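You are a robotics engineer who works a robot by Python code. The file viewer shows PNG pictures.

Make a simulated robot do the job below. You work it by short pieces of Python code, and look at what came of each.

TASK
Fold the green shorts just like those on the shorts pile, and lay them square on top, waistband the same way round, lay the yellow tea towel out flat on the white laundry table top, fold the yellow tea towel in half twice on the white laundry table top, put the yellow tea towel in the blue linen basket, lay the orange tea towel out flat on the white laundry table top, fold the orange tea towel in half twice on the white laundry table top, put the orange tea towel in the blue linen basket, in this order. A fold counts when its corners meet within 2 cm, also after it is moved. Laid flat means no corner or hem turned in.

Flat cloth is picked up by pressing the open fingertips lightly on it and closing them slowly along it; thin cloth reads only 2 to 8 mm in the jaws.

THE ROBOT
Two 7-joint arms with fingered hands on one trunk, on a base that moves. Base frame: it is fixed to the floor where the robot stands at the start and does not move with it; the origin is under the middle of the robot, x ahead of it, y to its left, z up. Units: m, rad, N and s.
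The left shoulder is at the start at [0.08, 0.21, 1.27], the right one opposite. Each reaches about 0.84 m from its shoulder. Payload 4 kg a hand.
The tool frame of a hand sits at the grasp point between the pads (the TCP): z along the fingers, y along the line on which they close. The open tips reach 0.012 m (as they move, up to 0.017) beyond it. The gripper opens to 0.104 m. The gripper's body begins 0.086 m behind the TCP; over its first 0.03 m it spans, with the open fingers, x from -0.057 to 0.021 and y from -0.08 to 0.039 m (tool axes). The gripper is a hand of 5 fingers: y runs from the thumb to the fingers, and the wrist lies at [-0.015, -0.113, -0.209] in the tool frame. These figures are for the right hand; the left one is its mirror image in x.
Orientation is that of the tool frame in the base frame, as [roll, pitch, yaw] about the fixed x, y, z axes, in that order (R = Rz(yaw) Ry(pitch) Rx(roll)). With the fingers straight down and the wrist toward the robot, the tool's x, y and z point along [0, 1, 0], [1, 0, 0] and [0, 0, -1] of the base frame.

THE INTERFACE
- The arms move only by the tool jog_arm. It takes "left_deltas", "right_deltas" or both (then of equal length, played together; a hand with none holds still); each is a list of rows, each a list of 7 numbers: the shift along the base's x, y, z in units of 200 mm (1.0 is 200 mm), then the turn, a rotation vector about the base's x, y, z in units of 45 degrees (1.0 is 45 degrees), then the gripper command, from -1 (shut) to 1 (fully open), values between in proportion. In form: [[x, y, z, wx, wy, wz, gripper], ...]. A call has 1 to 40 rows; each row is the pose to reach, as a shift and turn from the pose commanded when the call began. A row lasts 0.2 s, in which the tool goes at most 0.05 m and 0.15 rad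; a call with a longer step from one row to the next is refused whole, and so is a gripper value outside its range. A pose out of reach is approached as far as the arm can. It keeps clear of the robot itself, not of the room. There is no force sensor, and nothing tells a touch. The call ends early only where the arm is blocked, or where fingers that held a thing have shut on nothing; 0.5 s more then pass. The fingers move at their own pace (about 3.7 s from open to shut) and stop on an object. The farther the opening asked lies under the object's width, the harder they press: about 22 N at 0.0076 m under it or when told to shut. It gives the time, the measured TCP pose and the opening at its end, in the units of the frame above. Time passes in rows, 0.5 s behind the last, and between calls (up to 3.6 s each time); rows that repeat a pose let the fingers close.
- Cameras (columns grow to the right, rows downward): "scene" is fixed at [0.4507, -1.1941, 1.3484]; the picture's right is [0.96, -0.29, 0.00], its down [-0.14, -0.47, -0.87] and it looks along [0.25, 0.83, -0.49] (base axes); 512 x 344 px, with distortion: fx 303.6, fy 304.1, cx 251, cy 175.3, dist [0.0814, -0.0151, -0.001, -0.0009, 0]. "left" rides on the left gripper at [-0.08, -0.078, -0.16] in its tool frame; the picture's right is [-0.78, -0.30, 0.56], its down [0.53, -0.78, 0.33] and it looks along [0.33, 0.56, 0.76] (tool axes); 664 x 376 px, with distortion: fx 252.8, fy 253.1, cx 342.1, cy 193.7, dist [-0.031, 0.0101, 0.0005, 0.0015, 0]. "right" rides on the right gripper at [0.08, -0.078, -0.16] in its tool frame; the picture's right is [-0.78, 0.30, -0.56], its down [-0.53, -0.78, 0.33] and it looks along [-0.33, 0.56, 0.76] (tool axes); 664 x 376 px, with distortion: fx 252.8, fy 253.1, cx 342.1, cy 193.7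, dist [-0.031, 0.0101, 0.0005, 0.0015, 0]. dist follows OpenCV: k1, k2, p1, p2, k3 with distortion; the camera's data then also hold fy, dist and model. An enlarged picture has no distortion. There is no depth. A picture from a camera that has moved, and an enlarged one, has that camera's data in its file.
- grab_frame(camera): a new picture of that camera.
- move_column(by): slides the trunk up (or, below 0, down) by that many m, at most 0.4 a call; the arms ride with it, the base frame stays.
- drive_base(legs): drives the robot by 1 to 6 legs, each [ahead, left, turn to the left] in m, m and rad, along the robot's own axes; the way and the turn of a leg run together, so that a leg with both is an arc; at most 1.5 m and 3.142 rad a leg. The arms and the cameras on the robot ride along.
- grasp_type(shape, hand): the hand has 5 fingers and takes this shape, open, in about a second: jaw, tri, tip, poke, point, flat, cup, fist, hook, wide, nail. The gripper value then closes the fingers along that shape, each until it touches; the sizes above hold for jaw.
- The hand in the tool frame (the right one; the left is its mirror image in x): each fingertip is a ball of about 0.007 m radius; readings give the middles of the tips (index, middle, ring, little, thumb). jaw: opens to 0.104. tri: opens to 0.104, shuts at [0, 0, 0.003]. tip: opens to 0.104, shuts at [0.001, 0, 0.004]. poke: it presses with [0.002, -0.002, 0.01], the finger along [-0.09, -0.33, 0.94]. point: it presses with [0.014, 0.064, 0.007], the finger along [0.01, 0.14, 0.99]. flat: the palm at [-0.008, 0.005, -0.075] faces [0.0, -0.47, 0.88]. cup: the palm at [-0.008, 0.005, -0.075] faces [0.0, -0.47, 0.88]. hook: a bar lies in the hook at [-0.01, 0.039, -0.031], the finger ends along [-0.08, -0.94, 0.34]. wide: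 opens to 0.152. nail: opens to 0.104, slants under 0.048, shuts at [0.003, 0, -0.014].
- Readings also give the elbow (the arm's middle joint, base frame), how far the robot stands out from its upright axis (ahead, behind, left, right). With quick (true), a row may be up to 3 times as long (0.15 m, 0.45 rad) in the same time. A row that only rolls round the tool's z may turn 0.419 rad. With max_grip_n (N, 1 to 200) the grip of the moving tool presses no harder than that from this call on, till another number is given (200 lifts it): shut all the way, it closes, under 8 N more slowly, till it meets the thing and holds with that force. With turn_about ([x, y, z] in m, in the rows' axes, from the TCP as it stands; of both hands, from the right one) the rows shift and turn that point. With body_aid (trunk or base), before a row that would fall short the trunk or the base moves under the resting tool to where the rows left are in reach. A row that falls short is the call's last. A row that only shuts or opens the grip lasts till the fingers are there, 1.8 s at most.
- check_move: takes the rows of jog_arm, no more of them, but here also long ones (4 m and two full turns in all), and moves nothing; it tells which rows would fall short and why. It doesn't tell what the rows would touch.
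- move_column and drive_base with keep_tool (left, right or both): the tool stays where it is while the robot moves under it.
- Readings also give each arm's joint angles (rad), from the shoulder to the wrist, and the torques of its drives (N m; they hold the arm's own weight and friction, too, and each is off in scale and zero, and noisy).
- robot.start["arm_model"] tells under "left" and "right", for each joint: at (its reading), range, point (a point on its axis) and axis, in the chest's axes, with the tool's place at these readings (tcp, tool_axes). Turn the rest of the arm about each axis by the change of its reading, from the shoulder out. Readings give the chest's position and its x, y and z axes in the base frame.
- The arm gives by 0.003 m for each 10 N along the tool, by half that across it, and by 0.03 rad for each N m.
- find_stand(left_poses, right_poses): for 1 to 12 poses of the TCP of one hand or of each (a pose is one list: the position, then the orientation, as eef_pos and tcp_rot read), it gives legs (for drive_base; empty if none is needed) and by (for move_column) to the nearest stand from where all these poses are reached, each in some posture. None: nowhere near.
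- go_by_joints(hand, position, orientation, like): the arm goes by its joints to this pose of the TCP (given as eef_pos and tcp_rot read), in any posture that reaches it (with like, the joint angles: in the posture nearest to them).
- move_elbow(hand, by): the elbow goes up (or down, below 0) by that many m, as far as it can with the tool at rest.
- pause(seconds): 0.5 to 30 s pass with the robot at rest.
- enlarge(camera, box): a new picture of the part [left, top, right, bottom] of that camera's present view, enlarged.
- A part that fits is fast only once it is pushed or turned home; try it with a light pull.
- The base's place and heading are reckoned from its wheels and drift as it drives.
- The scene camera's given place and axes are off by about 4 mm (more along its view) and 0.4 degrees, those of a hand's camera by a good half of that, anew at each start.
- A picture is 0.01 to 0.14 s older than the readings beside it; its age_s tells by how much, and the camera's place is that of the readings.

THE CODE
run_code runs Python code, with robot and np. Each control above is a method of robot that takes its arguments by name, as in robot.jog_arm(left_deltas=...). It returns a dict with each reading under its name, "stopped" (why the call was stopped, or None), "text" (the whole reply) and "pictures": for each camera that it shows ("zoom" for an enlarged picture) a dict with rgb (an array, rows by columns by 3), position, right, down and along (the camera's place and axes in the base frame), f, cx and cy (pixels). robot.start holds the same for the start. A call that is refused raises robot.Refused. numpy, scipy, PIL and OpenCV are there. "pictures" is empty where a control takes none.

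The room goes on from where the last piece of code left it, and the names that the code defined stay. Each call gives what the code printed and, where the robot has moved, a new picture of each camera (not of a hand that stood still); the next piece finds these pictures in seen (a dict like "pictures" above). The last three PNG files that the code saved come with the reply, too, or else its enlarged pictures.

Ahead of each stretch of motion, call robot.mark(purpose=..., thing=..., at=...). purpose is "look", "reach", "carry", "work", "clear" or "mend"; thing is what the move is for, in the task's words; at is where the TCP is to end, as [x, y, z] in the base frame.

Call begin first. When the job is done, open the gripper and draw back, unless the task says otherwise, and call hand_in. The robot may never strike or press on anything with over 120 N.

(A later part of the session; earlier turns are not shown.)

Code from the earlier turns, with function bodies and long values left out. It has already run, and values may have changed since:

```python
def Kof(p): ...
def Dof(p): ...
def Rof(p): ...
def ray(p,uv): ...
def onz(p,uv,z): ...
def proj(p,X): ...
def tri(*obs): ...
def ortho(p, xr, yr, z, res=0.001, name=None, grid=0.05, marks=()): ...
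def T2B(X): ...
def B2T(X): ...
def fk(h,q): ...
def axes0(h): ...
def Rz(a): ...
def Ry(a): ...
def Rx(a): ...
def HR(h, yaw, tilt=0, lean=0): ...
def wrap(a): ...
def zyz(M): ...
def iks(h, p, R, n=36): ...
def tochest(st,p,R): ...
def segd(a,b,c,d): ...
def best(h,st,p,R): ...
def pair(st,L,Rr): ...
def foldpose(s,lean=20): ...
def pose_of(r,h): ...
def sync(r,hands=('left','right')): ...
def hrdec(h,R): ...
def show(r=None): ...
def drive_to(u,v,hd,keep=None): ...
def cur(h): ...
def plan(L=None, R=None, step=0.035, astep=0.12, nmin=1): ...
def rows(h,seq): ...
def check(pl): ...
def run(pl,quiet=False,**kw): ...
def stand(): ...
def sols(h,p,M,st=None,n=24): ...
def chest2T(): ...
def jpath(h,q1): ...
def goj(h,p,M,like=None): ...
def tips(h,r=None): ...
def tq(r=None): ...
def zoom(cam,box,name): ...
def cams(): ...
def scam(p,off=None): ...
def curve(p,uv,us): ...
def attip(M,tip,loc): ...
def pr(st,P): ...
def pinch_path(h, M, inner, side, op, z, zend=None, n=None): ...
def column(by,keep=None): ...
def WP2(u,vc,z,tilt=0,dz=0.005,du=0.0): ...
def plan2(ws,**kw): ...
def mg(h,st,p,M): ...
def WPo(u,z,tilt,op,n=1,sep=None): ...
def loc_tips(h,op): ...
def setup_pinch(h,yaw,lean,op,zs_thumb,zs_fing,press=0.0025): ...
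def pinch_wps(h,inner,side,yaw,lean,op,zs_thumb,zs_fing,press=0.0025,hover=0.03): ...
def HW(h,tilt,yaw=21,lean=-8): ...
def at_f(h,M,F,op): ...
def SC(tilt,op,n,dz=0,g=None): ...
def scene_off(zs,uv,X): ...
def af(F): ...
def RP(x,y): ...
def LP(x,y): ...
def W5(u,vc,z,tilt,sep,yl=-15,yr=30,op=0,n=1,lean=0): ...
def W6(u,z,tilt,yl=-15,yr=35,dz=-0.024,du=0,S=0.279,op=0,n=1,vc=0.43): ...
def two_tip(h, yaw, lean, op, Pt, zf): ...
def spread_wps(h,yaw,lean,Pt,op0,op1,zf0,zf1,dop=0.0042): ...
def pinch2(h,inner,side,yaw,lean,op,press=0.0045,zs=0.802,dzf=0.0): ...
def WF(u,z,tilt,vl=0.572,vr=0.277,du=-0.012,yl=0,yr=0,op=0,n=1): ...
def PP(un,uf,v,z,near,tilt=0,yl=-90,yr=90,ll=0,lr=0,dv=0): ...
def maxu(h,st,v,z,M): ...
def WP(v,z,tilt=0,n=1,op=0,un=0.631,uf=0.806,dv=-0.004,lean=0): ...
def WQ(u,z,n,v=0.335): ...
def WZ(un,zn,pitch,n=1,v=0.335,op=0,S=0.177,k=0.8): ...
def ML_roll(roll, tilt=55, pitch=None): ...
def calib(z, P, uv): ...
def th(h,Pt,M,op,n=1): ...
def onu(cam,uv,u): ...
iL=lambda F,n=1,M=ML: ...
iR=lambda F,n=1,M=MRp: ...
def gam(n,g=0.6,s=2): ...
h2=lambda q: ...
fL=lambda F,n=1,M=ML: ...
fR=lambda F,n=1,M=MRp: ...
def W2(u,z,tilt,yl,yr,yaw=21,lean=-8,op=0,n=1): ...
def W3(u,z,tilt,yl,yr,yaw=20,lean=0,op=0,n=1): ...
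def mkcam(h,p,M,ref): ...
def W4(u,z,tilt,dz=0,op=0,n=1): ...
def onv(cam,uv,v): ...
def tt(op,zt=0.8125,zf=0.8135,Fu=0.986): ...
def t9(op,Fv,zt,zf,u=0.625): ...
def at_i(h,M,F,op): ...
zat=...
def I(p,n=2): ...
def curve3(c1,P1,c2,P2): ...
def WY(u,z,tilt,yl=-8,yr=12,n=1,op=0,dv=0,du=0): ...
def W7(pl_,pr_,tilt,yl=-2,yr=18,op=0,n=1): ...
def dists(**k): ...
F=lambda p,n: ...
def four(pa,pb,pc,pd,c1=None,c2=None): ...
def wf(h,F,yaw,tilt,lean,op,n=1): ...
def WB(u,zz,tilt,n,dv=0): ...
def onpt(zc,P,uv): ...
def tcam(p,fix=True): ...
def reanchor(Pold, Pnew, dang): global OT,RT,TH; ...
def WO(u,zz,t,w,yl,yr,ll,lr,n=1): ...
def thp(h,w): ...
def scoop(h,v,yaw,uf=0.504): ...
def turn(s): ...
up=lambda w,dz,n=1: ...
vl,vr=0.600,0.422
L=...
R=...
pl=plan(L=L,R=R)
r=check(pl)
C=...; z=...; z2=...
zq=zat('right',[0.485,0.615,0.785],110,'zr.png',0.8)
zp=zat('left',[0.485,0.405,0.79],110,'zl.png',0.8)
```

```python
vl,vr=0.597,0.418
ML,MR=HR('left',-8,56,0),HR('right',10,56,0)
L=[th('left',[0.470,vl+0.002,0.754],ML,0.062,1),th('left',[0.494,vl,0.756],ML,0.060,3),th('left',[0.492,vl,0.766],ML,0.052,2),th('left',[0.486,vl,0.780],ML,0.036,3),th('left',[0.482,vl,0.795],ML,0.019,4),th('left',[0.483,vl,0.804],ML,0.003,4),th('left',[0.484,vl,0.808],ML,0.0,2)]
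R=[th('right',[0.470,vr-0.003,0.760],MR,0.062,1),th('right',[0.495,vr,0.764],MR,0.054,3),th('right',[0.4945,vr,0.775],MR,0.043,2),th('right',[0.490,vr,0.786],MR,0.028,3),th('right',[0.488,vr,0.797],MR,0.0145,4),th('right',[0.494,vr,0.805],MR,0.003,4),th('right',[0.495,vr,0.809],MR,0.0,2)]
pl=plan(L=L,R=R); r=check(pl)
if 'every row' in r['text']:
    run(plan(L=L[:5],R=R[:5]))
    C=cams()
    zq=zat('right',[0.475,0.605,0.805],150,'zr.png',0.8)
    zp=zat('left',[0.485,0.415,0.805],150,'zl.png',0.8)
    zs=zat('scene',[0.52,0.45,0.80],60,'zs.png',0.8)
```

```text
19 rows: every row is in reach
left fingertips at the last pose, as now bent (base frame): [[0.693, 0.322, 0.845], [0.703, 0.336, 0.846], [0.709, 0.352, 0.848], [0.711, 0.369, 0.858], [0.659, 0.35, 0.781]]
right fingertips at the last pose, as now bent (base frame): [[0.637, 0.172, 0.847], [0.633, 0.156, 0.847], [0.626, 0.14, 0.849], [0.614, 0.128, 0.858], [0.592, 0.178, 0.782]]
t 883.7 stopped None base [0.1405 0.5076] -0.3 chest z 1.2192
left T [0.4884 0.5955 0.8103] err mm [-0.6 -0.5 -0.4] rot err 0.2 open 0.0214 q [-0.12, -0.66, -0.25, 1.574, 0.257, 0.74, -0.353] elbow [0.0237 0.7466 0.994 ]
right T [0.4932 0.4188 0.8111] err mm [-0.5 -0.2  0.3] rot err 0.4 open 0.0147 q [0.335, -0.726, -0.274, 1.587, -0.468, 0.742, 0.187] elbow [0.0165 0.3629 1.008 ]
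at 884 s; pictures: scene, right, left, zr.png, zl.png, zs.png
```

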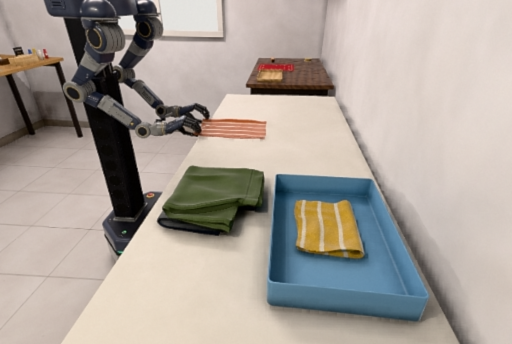

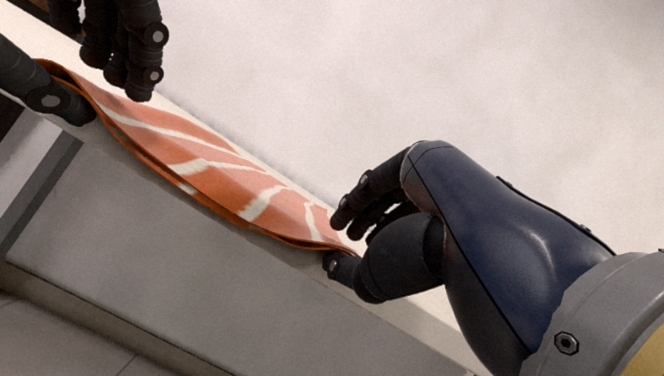

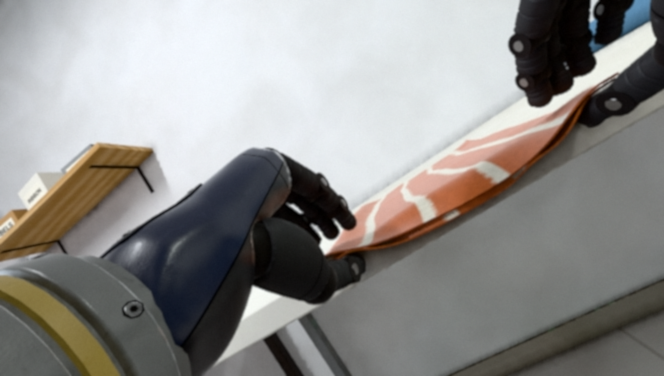

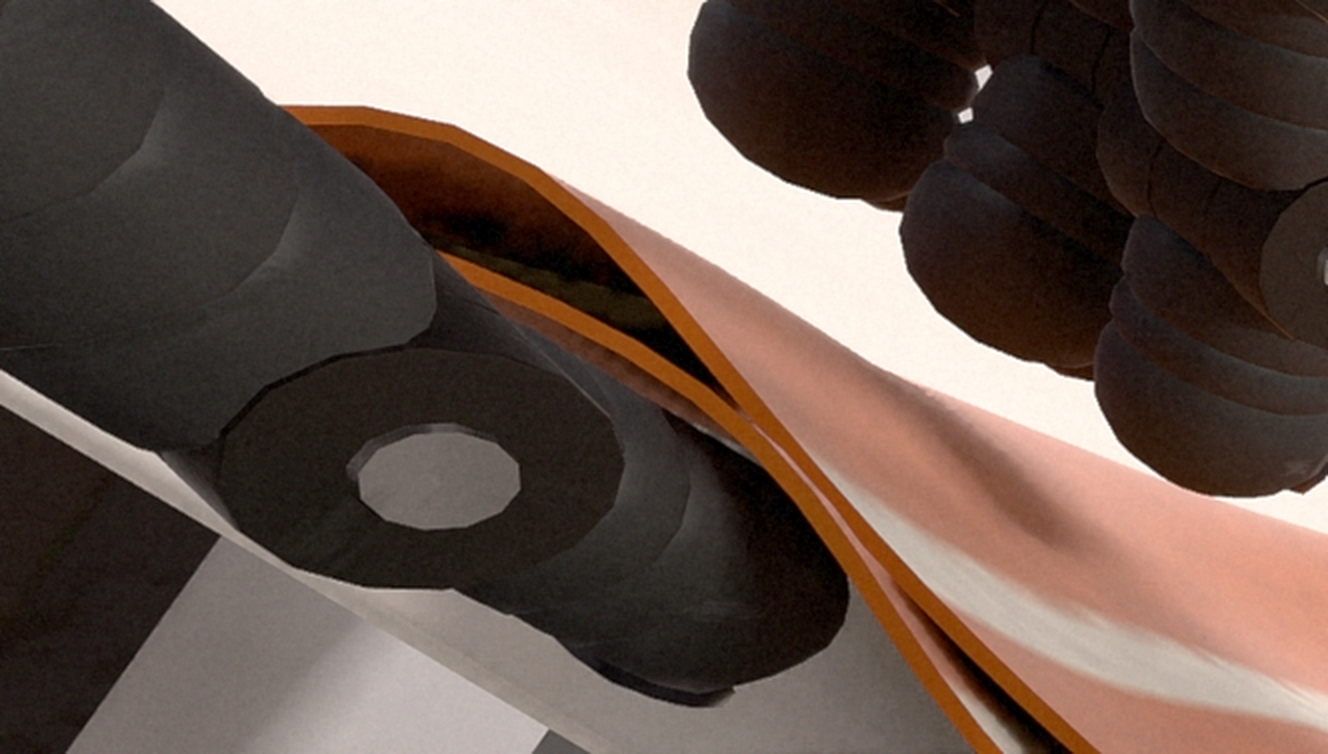

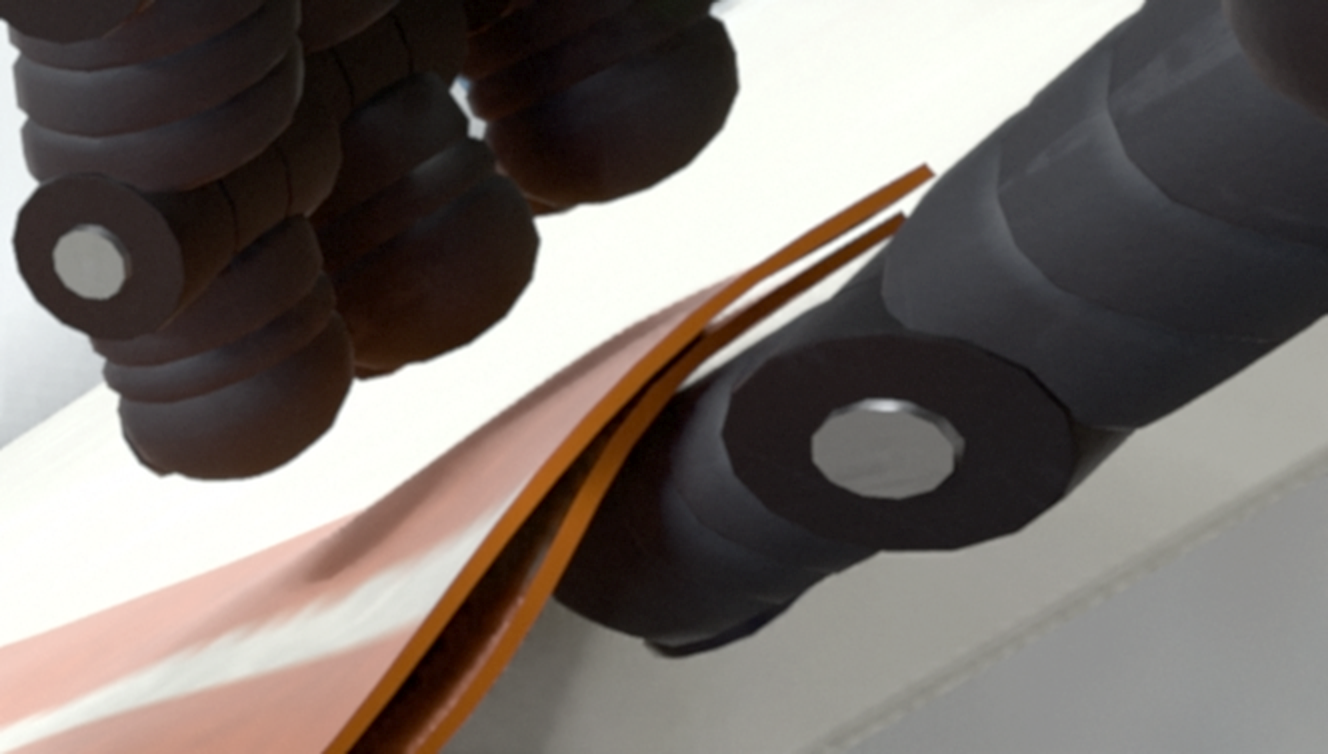

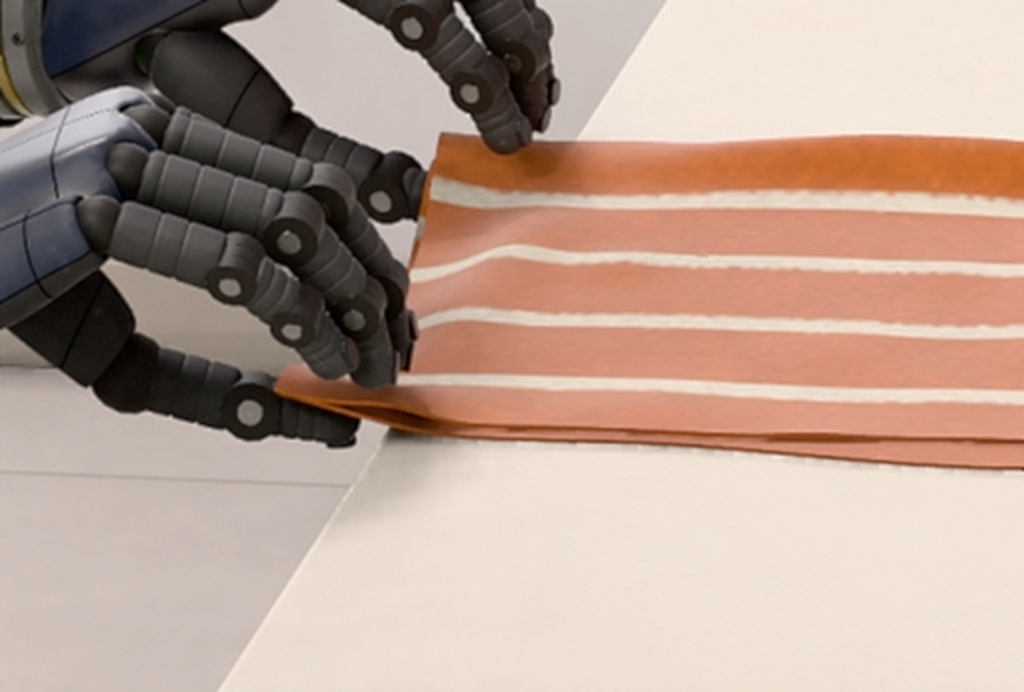

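```python
print(onv(zp,h2((930,170)),0.396),onv(zp,h2((903,217)),0.397))
L=[th('left',[0.485,vl,0.804],ML,0.003,4),th('left',[0.487,vl,0.808],ML,0.0,2)]
R=[th('right',[0.492,vr,0.805],MR,0.003,4),th('right',[0.493,vr,0.809],MR,0.0,2)]
run(plan(L=L,R=R),max_grip_n=15)
C=cams()
zq=zat('right',[0.48,0.605,0.82],150,'zr.png',0.8)
zp=zat('left',[0.485,0.415,0.82],150,'zl.png',0.8)
zs=zat('scene',[0.50,0.45,0.81],45,'zs.png',0.8)
```

```text
[0.4857 0.396  0.8087] [0.488  0.397  0.8066]
t 886.3 stopped None base [0.1405 0.5076] -0.3 chest z 1.2192
left T [0.488  0.5964 0.8154] err mm [-0.8 -0.3 -0.4] rot err 0.3 open 0.006 q [-0.122, -0.672, -0.246, 1.599, 0.257, 0.728, -0.354] elbow [0.0214 0.7467 0.997 ]
right T [0.494  0.4185 0.8167] err mm [-0.8  0.2 -0.1] rot err 0.4 open 0.0064 q [0.33, -0.735, -0.274, 1.611, -0.469, 0.726, 0.192] elbow [0.0147 0.3621 1.01  ]
at 886 s; pictures: scene, right, left, zr.png, zl.png, zs.png
```

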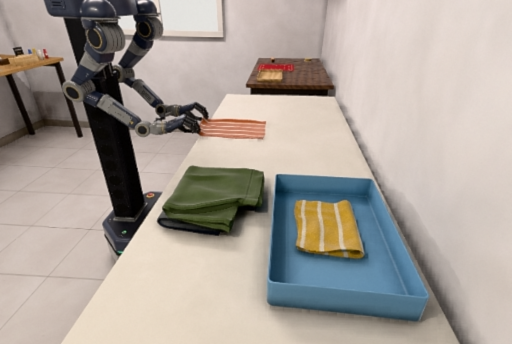

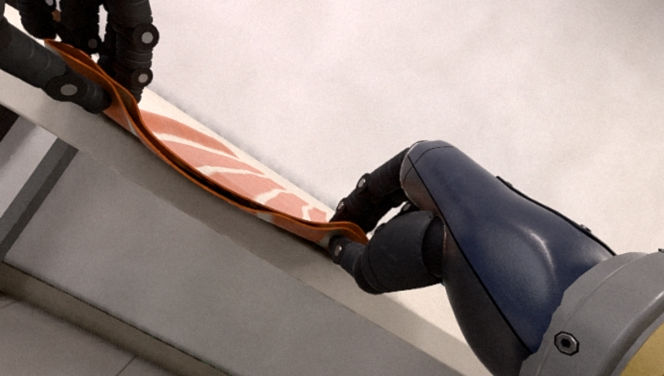

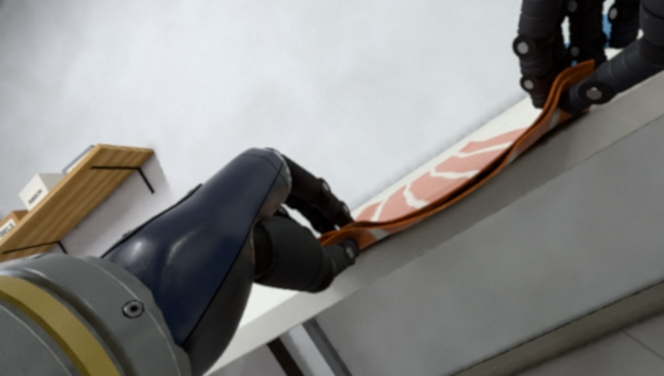

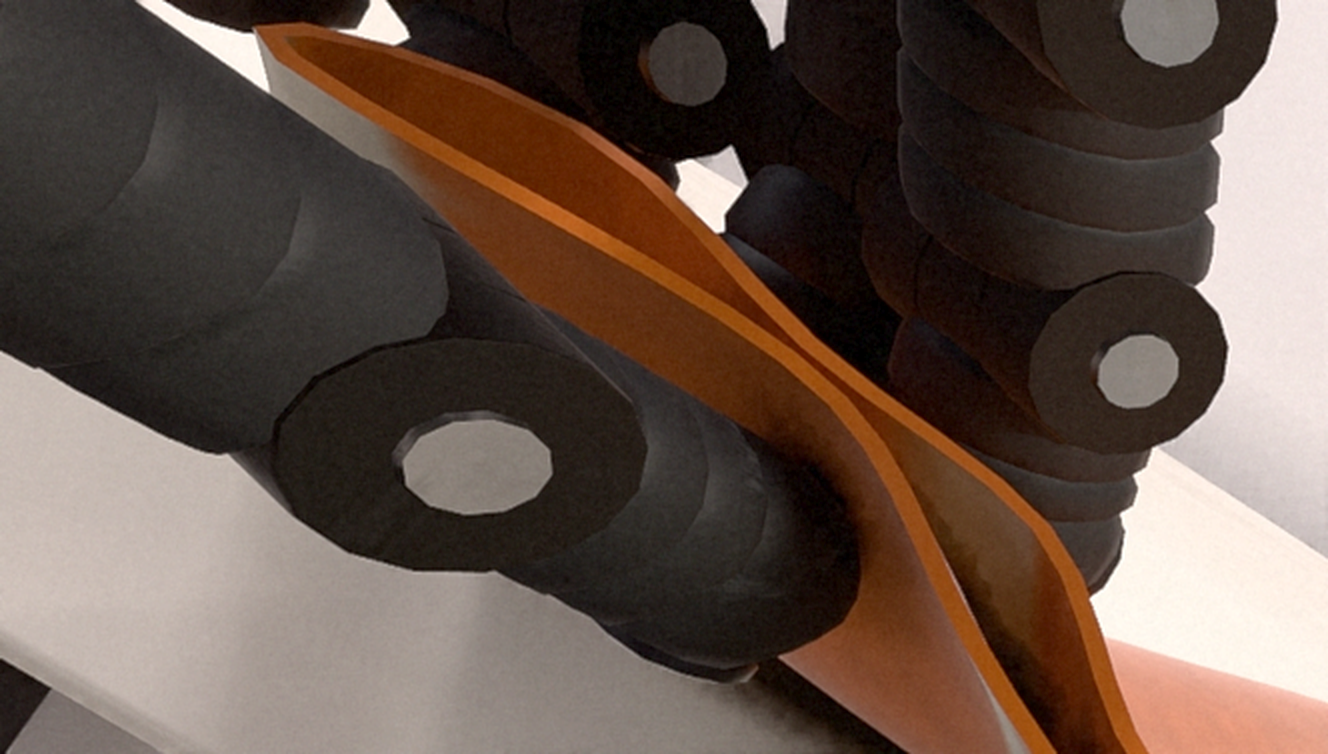

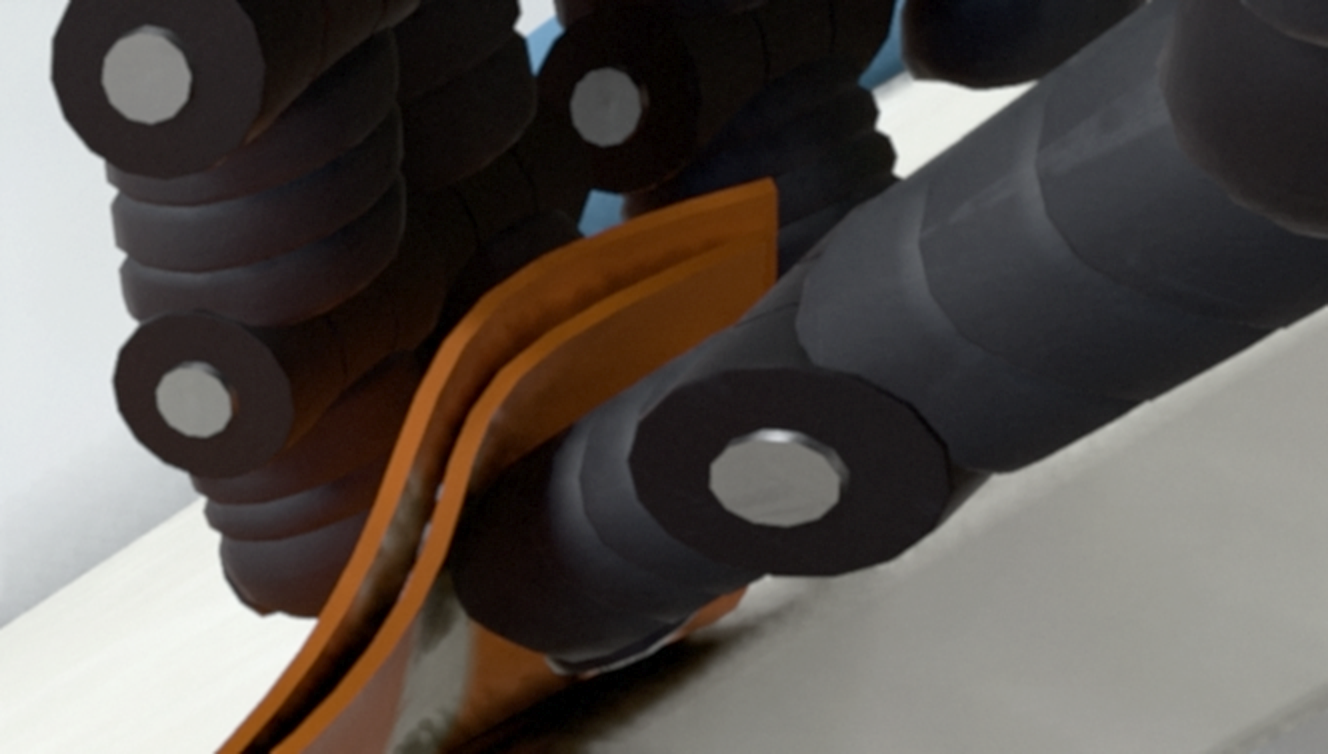

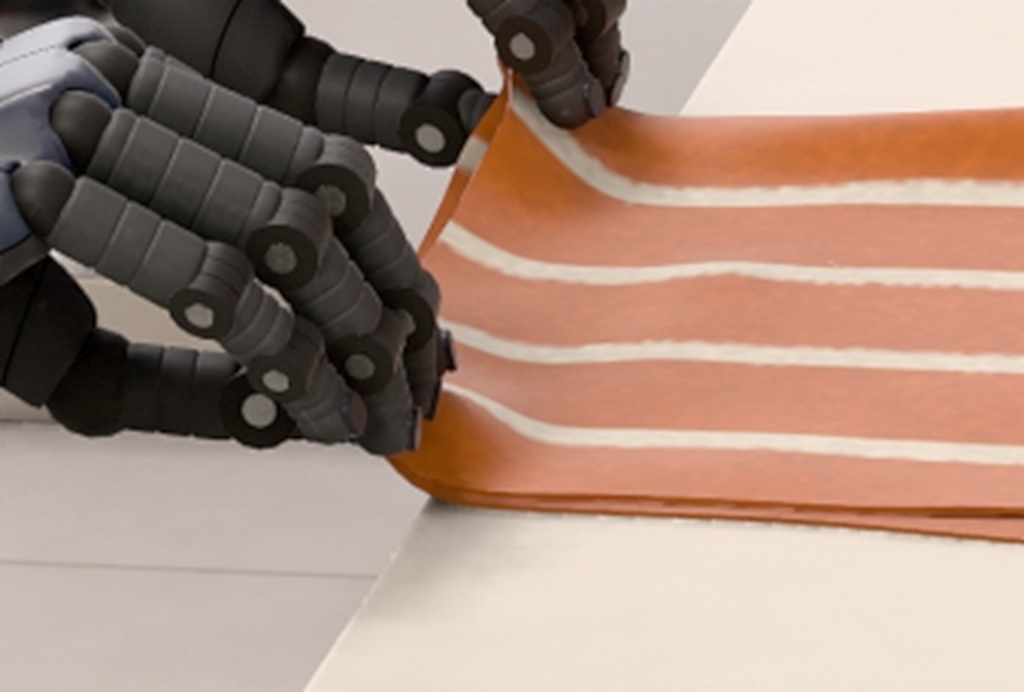

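```python
def toolxy(h,P): p,M,_=cur(h); return (M.T@(np.array(P)-p)).round(4)
kL=onv(zq,h2((256,30)),0.621); kR=onv(zp,h2((772,180)),0.396); kR2=onv(zp,h2((765,228)),0.397)
print(kL,toolxy('left',kL),kR,toolxy('right',kR),kR2,toolxy('right',kR2))
vc=0.5075; w=0.180
W=[WO(0.51,0.862,45,w,-8,10,0,0,2),WO(0.565,0.905,30,w,-6,7,-2,-2,3),WO(0.63,0.922,15,w,-4,4,-4,-4,3),WO(0.69,0.905,2,w,-2,2,-6,-6,3),WO(0.722,0.878,-6,w,0,0,-6,-6,2)]
L=[x[0] for x in W]; R=[x[1] for x in W]
Wend=WO(0.775,0.823,-14,w,0,0,-6,-6,4)
pl=plan(L=L+[Wend[0]],R=R+[Wend[1]]); r=check(pl)
if 'every row' in r['text']:
    robot.mark(purpose='work',thing='orange tea towel',at=T2B(Wend[0][0]).tolist())
    run(plan(L=L,R=R))
    C=cams()
    zs=zat('scene',[0.70,0.45,0.84],80,'zs.png',0.8)
    zq=zat('right',[0.78,0.61,0.82],200,'zr.png',0.8)
    zp=zat('left',[0.78,0.40,0.82],200,'zl.png',0.8)
```

```text
[0.465  0.621  0.8266] [ 0.0207 -0.0062 -0.0283] [0.4949 0.396  0.8279] [-0.022   0.0071 -0.0093] [0.4963 0.397  0.8252] [-0.0213  0.0057 -0.0065]
17 rows: every row is in reach
left fingertips at the last pose, as now bent (base frame): [[0.944, 0.211, 0.817], [0.951, 0.226, 0.817], [0.954, 0.244, 0.819], [0.965, 0.257, 0.828], [0.934, 0.221, 0.823]]
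right fingertips at the last pose, as now bent (base frame): [[0.875, 0.058, 0.817], [0.866, 0.045, 0.817], [0.856, 0.029, 0.818], [0.854, 0.013, 0.828], [0.861, 0.059, 0.823]]
t 890.4 stopped None base [0.1405 0.5076] -0.3 chest z 1.2194
left T [0.7216 0.5968 0.8784] err mm [-0.4 -0.7  0.4] rot err 0.3 open 0.0051 q [0.183, 0.648, -0.59, 1.405, 0.215, -1.407, 0.471] elbow [0.3843 0.7586 0.97  ]
right T [0.722  0.4172 0.8778] err mm [-0.  -0.3 -0.2] rot err 0.2 open 0.0044 q [-0.047, 0.593, -0.232, 1.396, 0.072, -1.424, 0.323] elbow [0.3723 0.299  0.96  ]
at 891 s; pictures: scene, right, left, zs.png, zr.png, zl.png
```

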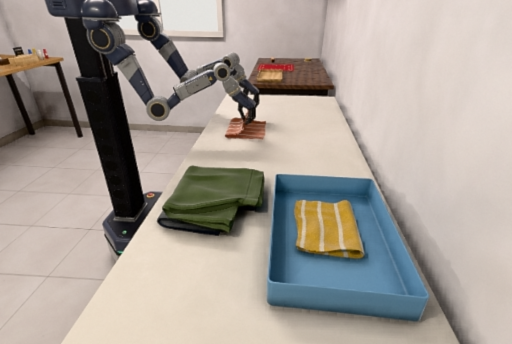

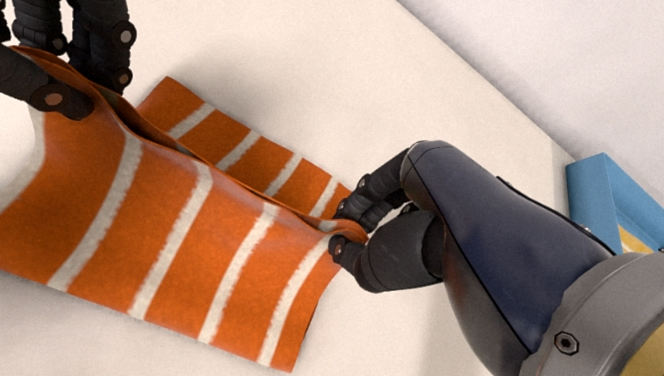

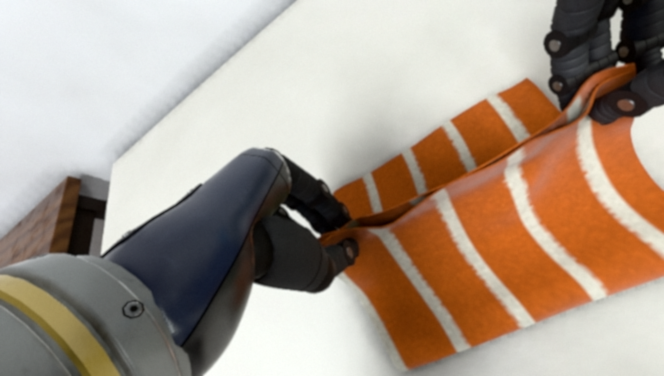

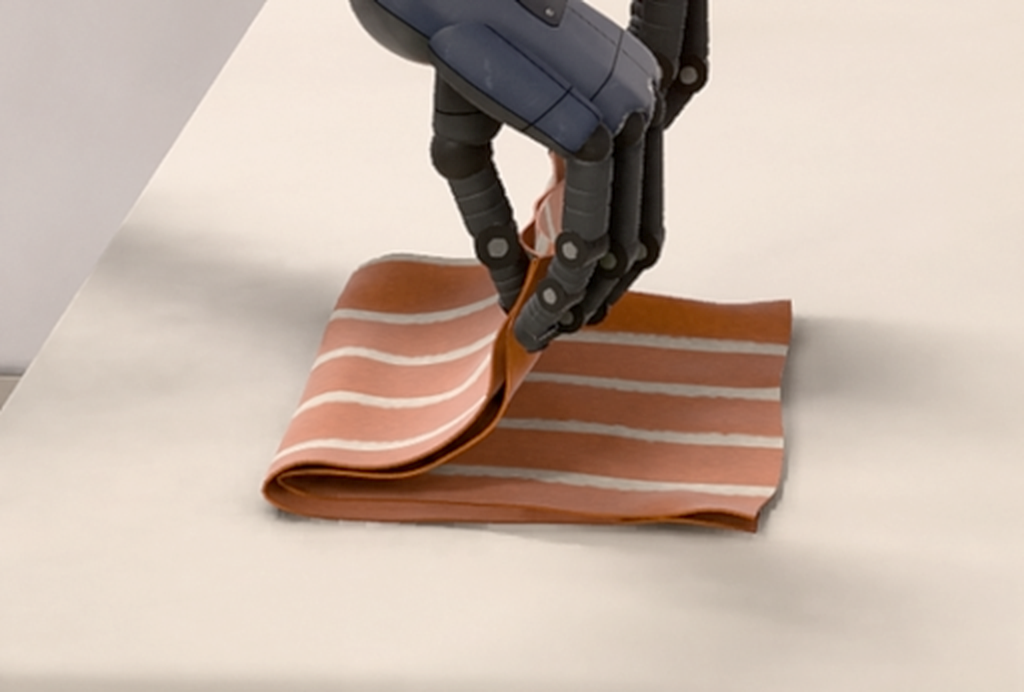

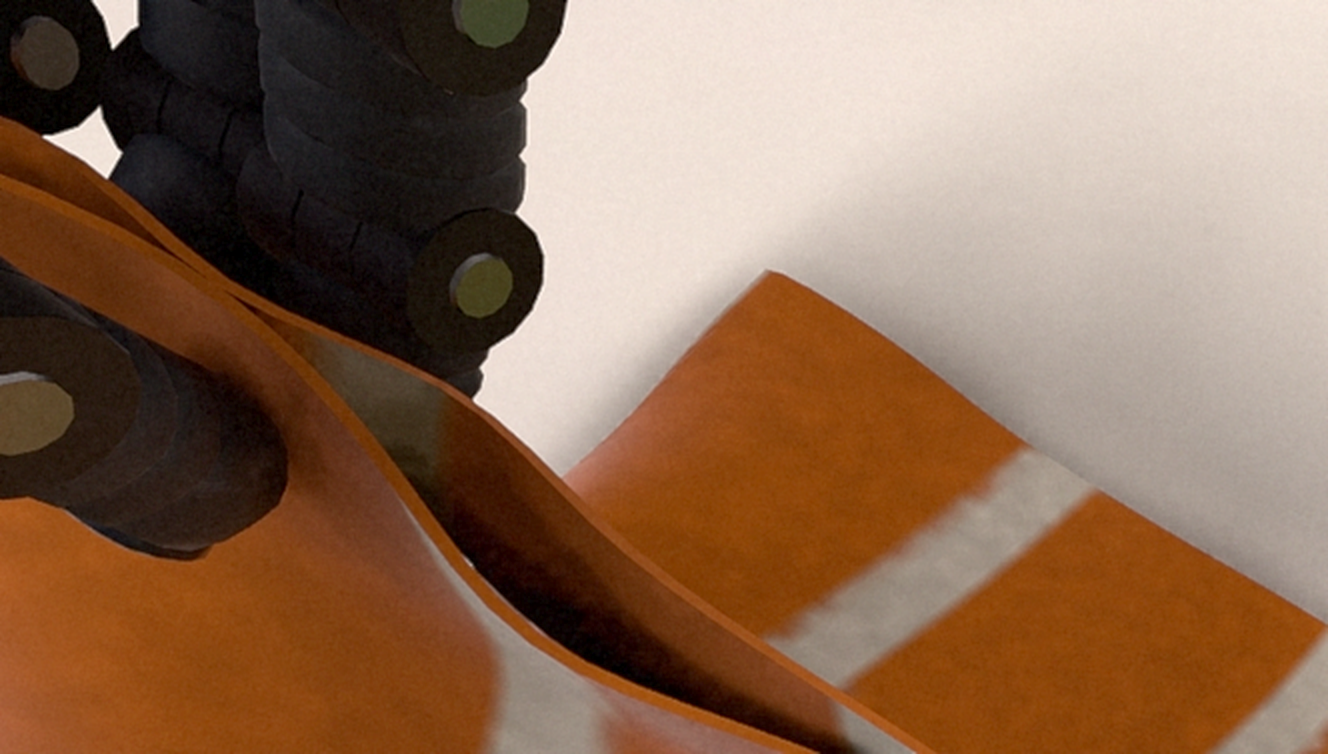

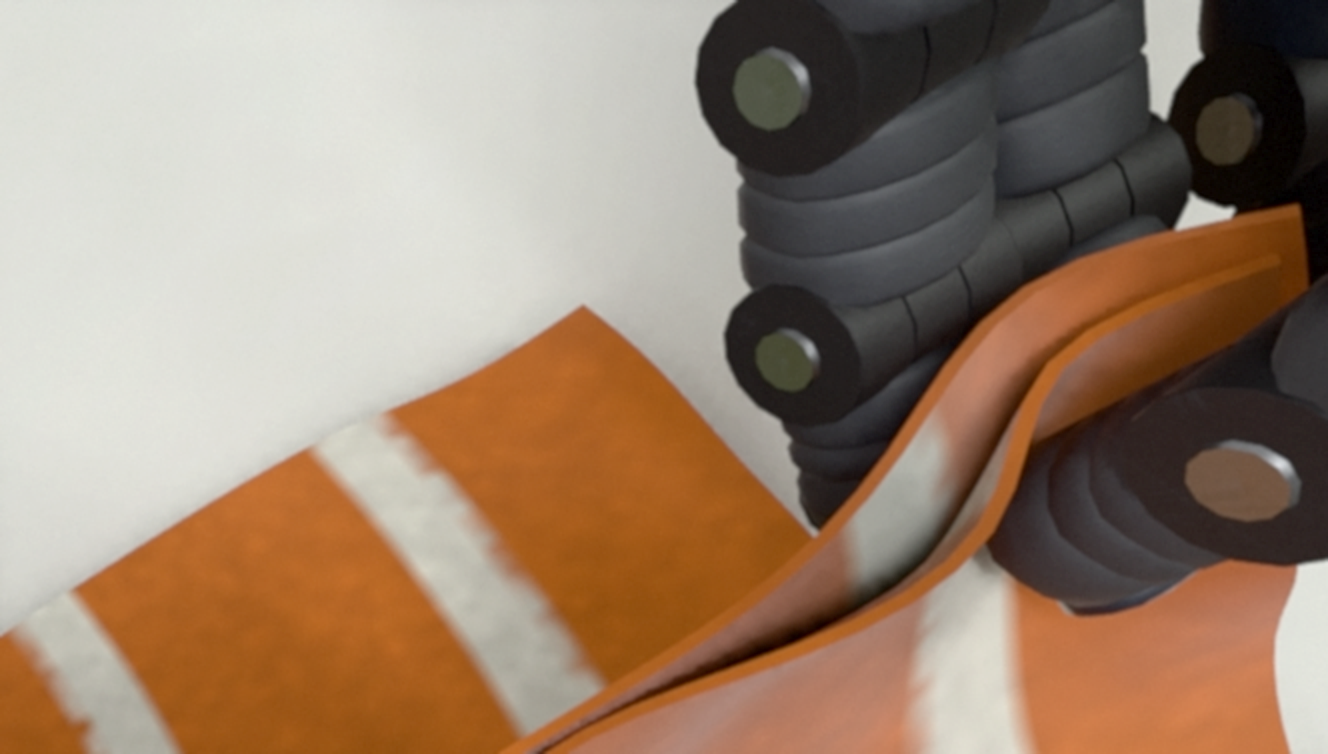

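```python
zs=zat('scene',[0.735,0.42,0.875],28,'zs.png',0.7)
zq2=zat('right',[0.722,0.61,0.89],130,'zr.png',0.7)
z=zat('left',[0.76,0.615,0.85],170,'zl.png',0.7)
print(proj(zs,tips('right'))*2, proj(zs,tips('left'))*2)
print(proj(zp,tips('right'))*2, proj(zq2,tips('left'))*2)
```

```text
[[518.0424 372.2578]
 [486.4441 416.4788]
 [449.4757 445.8444]
 [457.3517 413.045 ]
 [413.9283 356.5873]] [[ 623.7958   21.4746]
 [ 630.4497  -12.718 ]
 [ 605.5215  -52.034 ]
 [ 631.4221 -142.2511]
 [ 534.6106  -19.6055]]
[[ 896.8695  474.0315]
 [1121.3034  384.5804]
 [1383.4322  274.9745]
 [1638.199    49.5315]
 [1117.5764  508.1545]] [[1149.8029  673.5967]
 [ 836.8354  507.9445]
 [ 441.8966  381.5922]
 [  19.4793   22.0835]
 [ 834.1366  737.7764]]
at 891 s; pictures: zs.png, zr.png, zl.png
```

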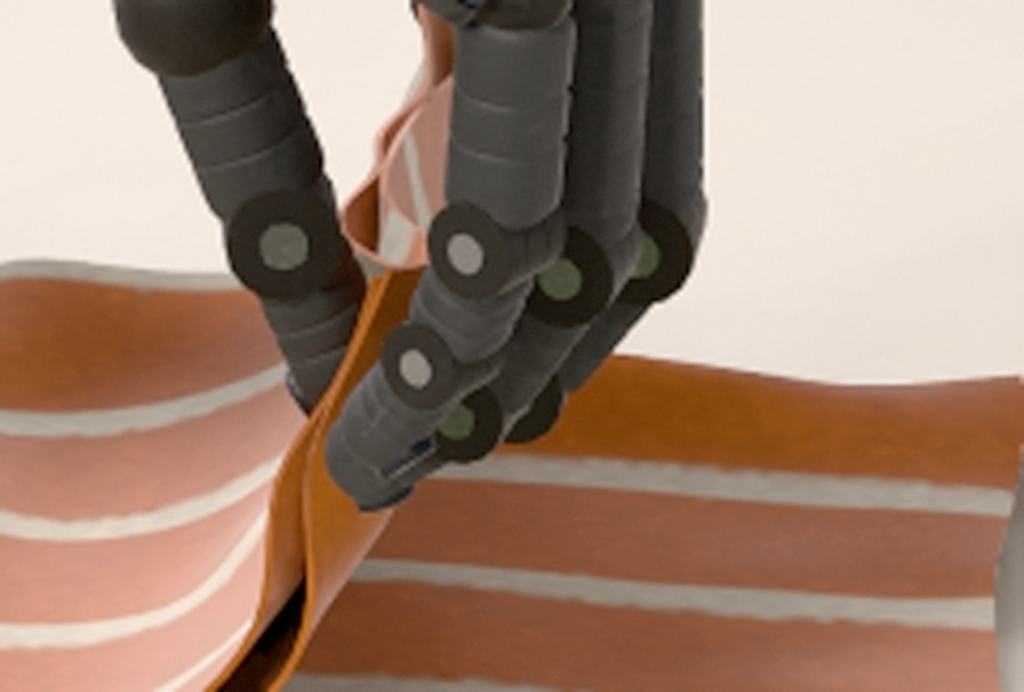

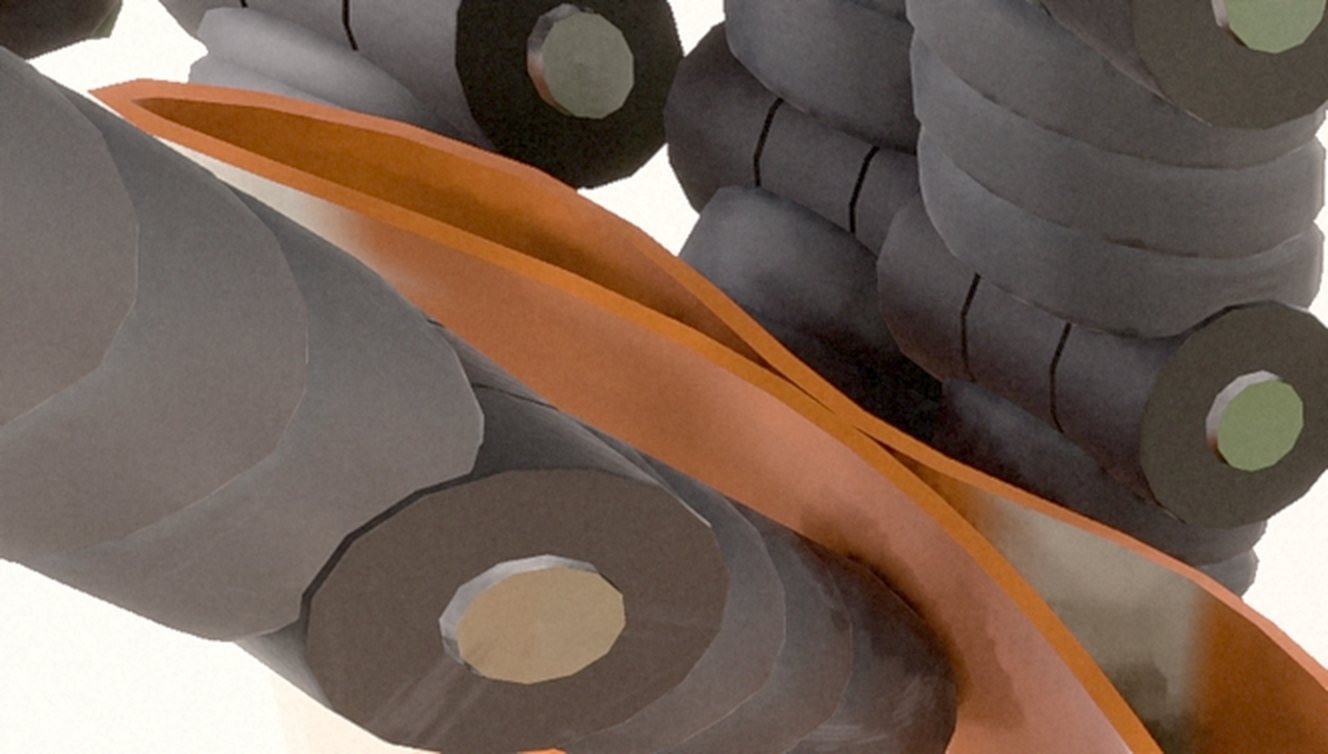

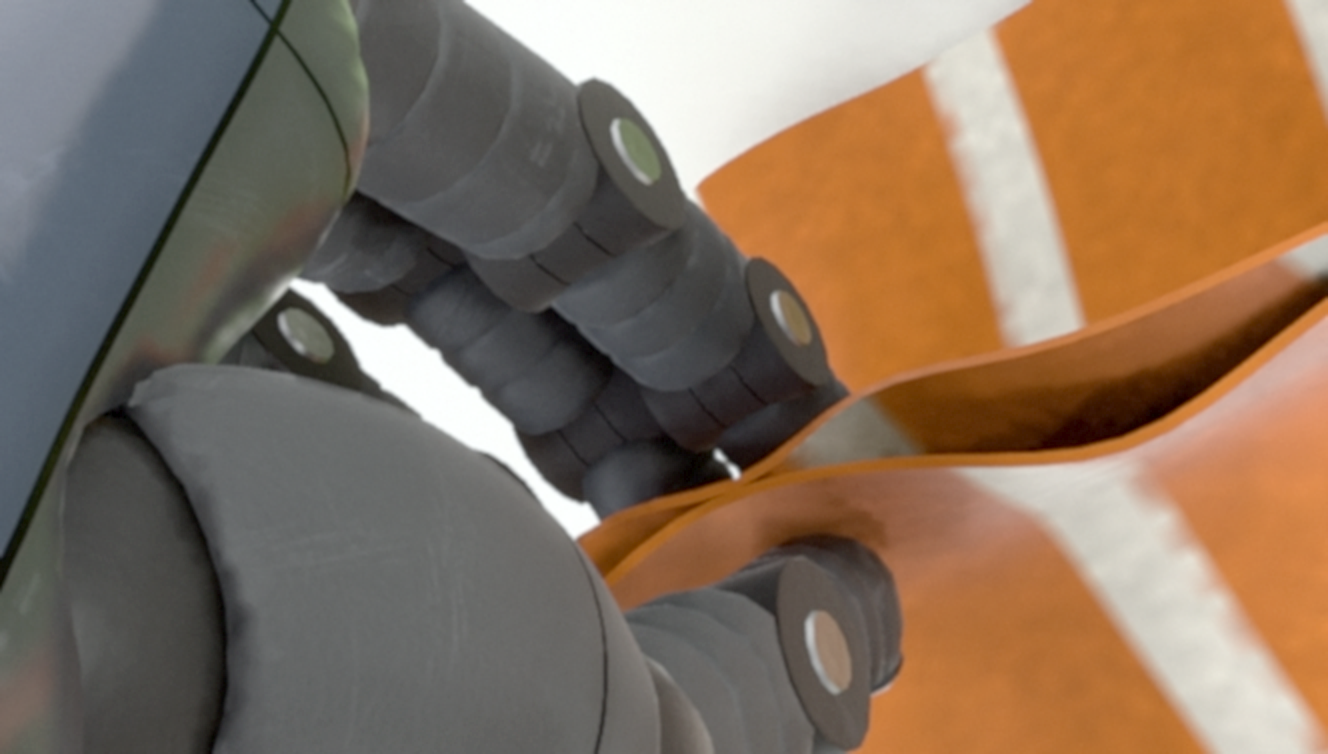

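```python
z2=zat('right',[0.74,0.41,0.865],170,'zr.png',0.7)
for a,b in (((868,398),(1205,583)),((795,437),(955,468))):
    P,e=tri((z,h2(a)),(zq2,h2(b))); print('L inner stripe',P,e,toolxy('left',P))
P,e=tri((z,h2((698,188))),(zq,h2((768,270)))); print('far tube end',P,e)
P,e=tri((z,h2((995,28))),(zq,h2((1103,490)))); print('far stripe',P,e)
```

```text
L inner stripe [0.7287 0.5802 0.893 ] [0.0014, 0.0014] [-0.0188  0.0051 -0.0138]
L inner stripe [0.723  0.5839 0.9052] [0.0007, 0.0007] [-0.0164 -0.0018 -0.0255]
far tube end [0.8011 0.6132 0.8188] [0.0017, 0.0017]
far stripe [0.8064 0.5664 0.8058] [0.0021, 0.0021]
at 891 s; pictures: zr.png
```

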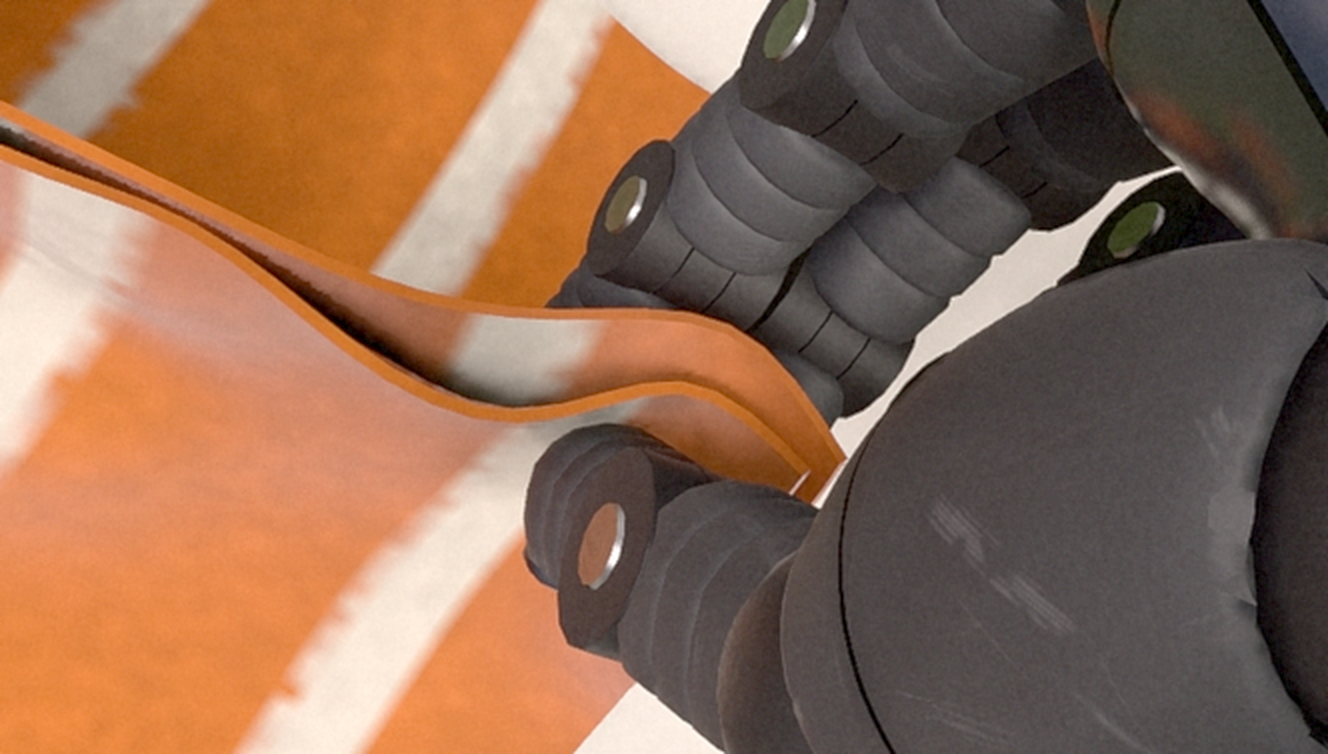

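```python
for n,a,b in (('inner corner',(843,460),(1298,206)),('outer corner',(808,472),(1278,258)),('inner stripe',(603,320),(940,412)),('inner stripe2',(475,314),(845,525))):
    P,e=tri((z2,h2(a)),(zp,h2(b))); print(n,P,e,toolxy('right',P))
P,e=tri((z2,h2((612,20))),(zp,h2((385,412)))); print('far stripe R',P,e)
print('far corner',[onz(zp,h2((584,305)),zz).round(4) for zz in (0.808,0.812,0.816)])
print('L tube end',[(onv(zq2,h2((90,92)),v).round(4),toolxy('left',onv(zq2,h2((90,92)),v))) for v in (0.617,0.621,0.625)])
```

```text
inner corner [0.7312 0.3978 0.8866] [0.001, 0.001] [-0.0186  0.0083 -0.0115]
outer corner [0.7292 0.3998 0.8841] [0.0012, 0.0012] [-0.0169  0.0065 -0.0086]
inner stripe [0.7307 0.4267 0.8876] [0.0014, 0.0014] [ 0.0103  0.0077 -0.0095]
inner stripe2 [0.7255 0.4382 0.8874] [0.0011, 0.0011] [ 0.0216  0.0025 -0.0074]
far stripe R [0.8168 0.413  0.7924] [0.0016, 0.0016]
far corner [array([0.8038, 0.3927, 0.808 ]), array([0.8014, 0.3951, 0.812 ]), array([0.7991, 0.3974, 0.816 ])]
L tube end [(array([0.7185, 0.617 , 0.906 ]), array([ 0.0165, -0.0064, -0.0293])), (array([0.7201, 0.621 , 0.9017]), array([ 0.0209, -0.0043, -0.0257])), (array([0.7218, 0.625 , 0.8974]), array([ 0.0253, -0.0022, -0.022 ]))]
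at 891 s; pictures: none, as the robot has not moved
```

```python
L=[([0.750,0.595,0.850],HR('left',0,-10,-6),0,2),([0.768,0.5935,0.824],HR('left',0,-13,-6),0,3)]
R=[([0.756,0.4155,0.850],HR('right',0,-10,-6),0,2),([0.7765,0.4145,0.824],HR('right',0,-13,-6),0,3)]
run(plan(L=L,R=R))
C=cams()
zs=zat('scene',[0.73,0.42,0.82],55,'zs.png',0.7)
ortho(C['left'],(0.62,0.84),(0.38,0.66),0.809,0.0003,'o1.png',0.02)
ortho(C['right'],(0.62,0.84),(0.36,0.64),0.809,0.0003,'o2.png',0.02)
```

```text
t 893.2 stopped None base [0.1405 0.5076] -0.3 chest z 1.2194
left T [0.7683 0.5937 0.8235] err mm [ 0.3  0.2 -0.5] rot err 0.2 open 0.0051 q [0.079, 0.815, -0.545, 0.951, 0.319, -1.251, 0.415] elbow [0.4263 0.7437 1.001 ]
right T [0.7762 0.4143 0.8232] err mm [-0.3 -0.2 -0.8] rot err 0.3 open 0.0044 q [-0.073, 0.798, -0.206, 0.908, 0.129, -1.257, 0.281] elbow [0.4213 0.3071 0.996 ]
at 893 s; pictures: scene, right, left, zs.png, o1.png, o2.png
```

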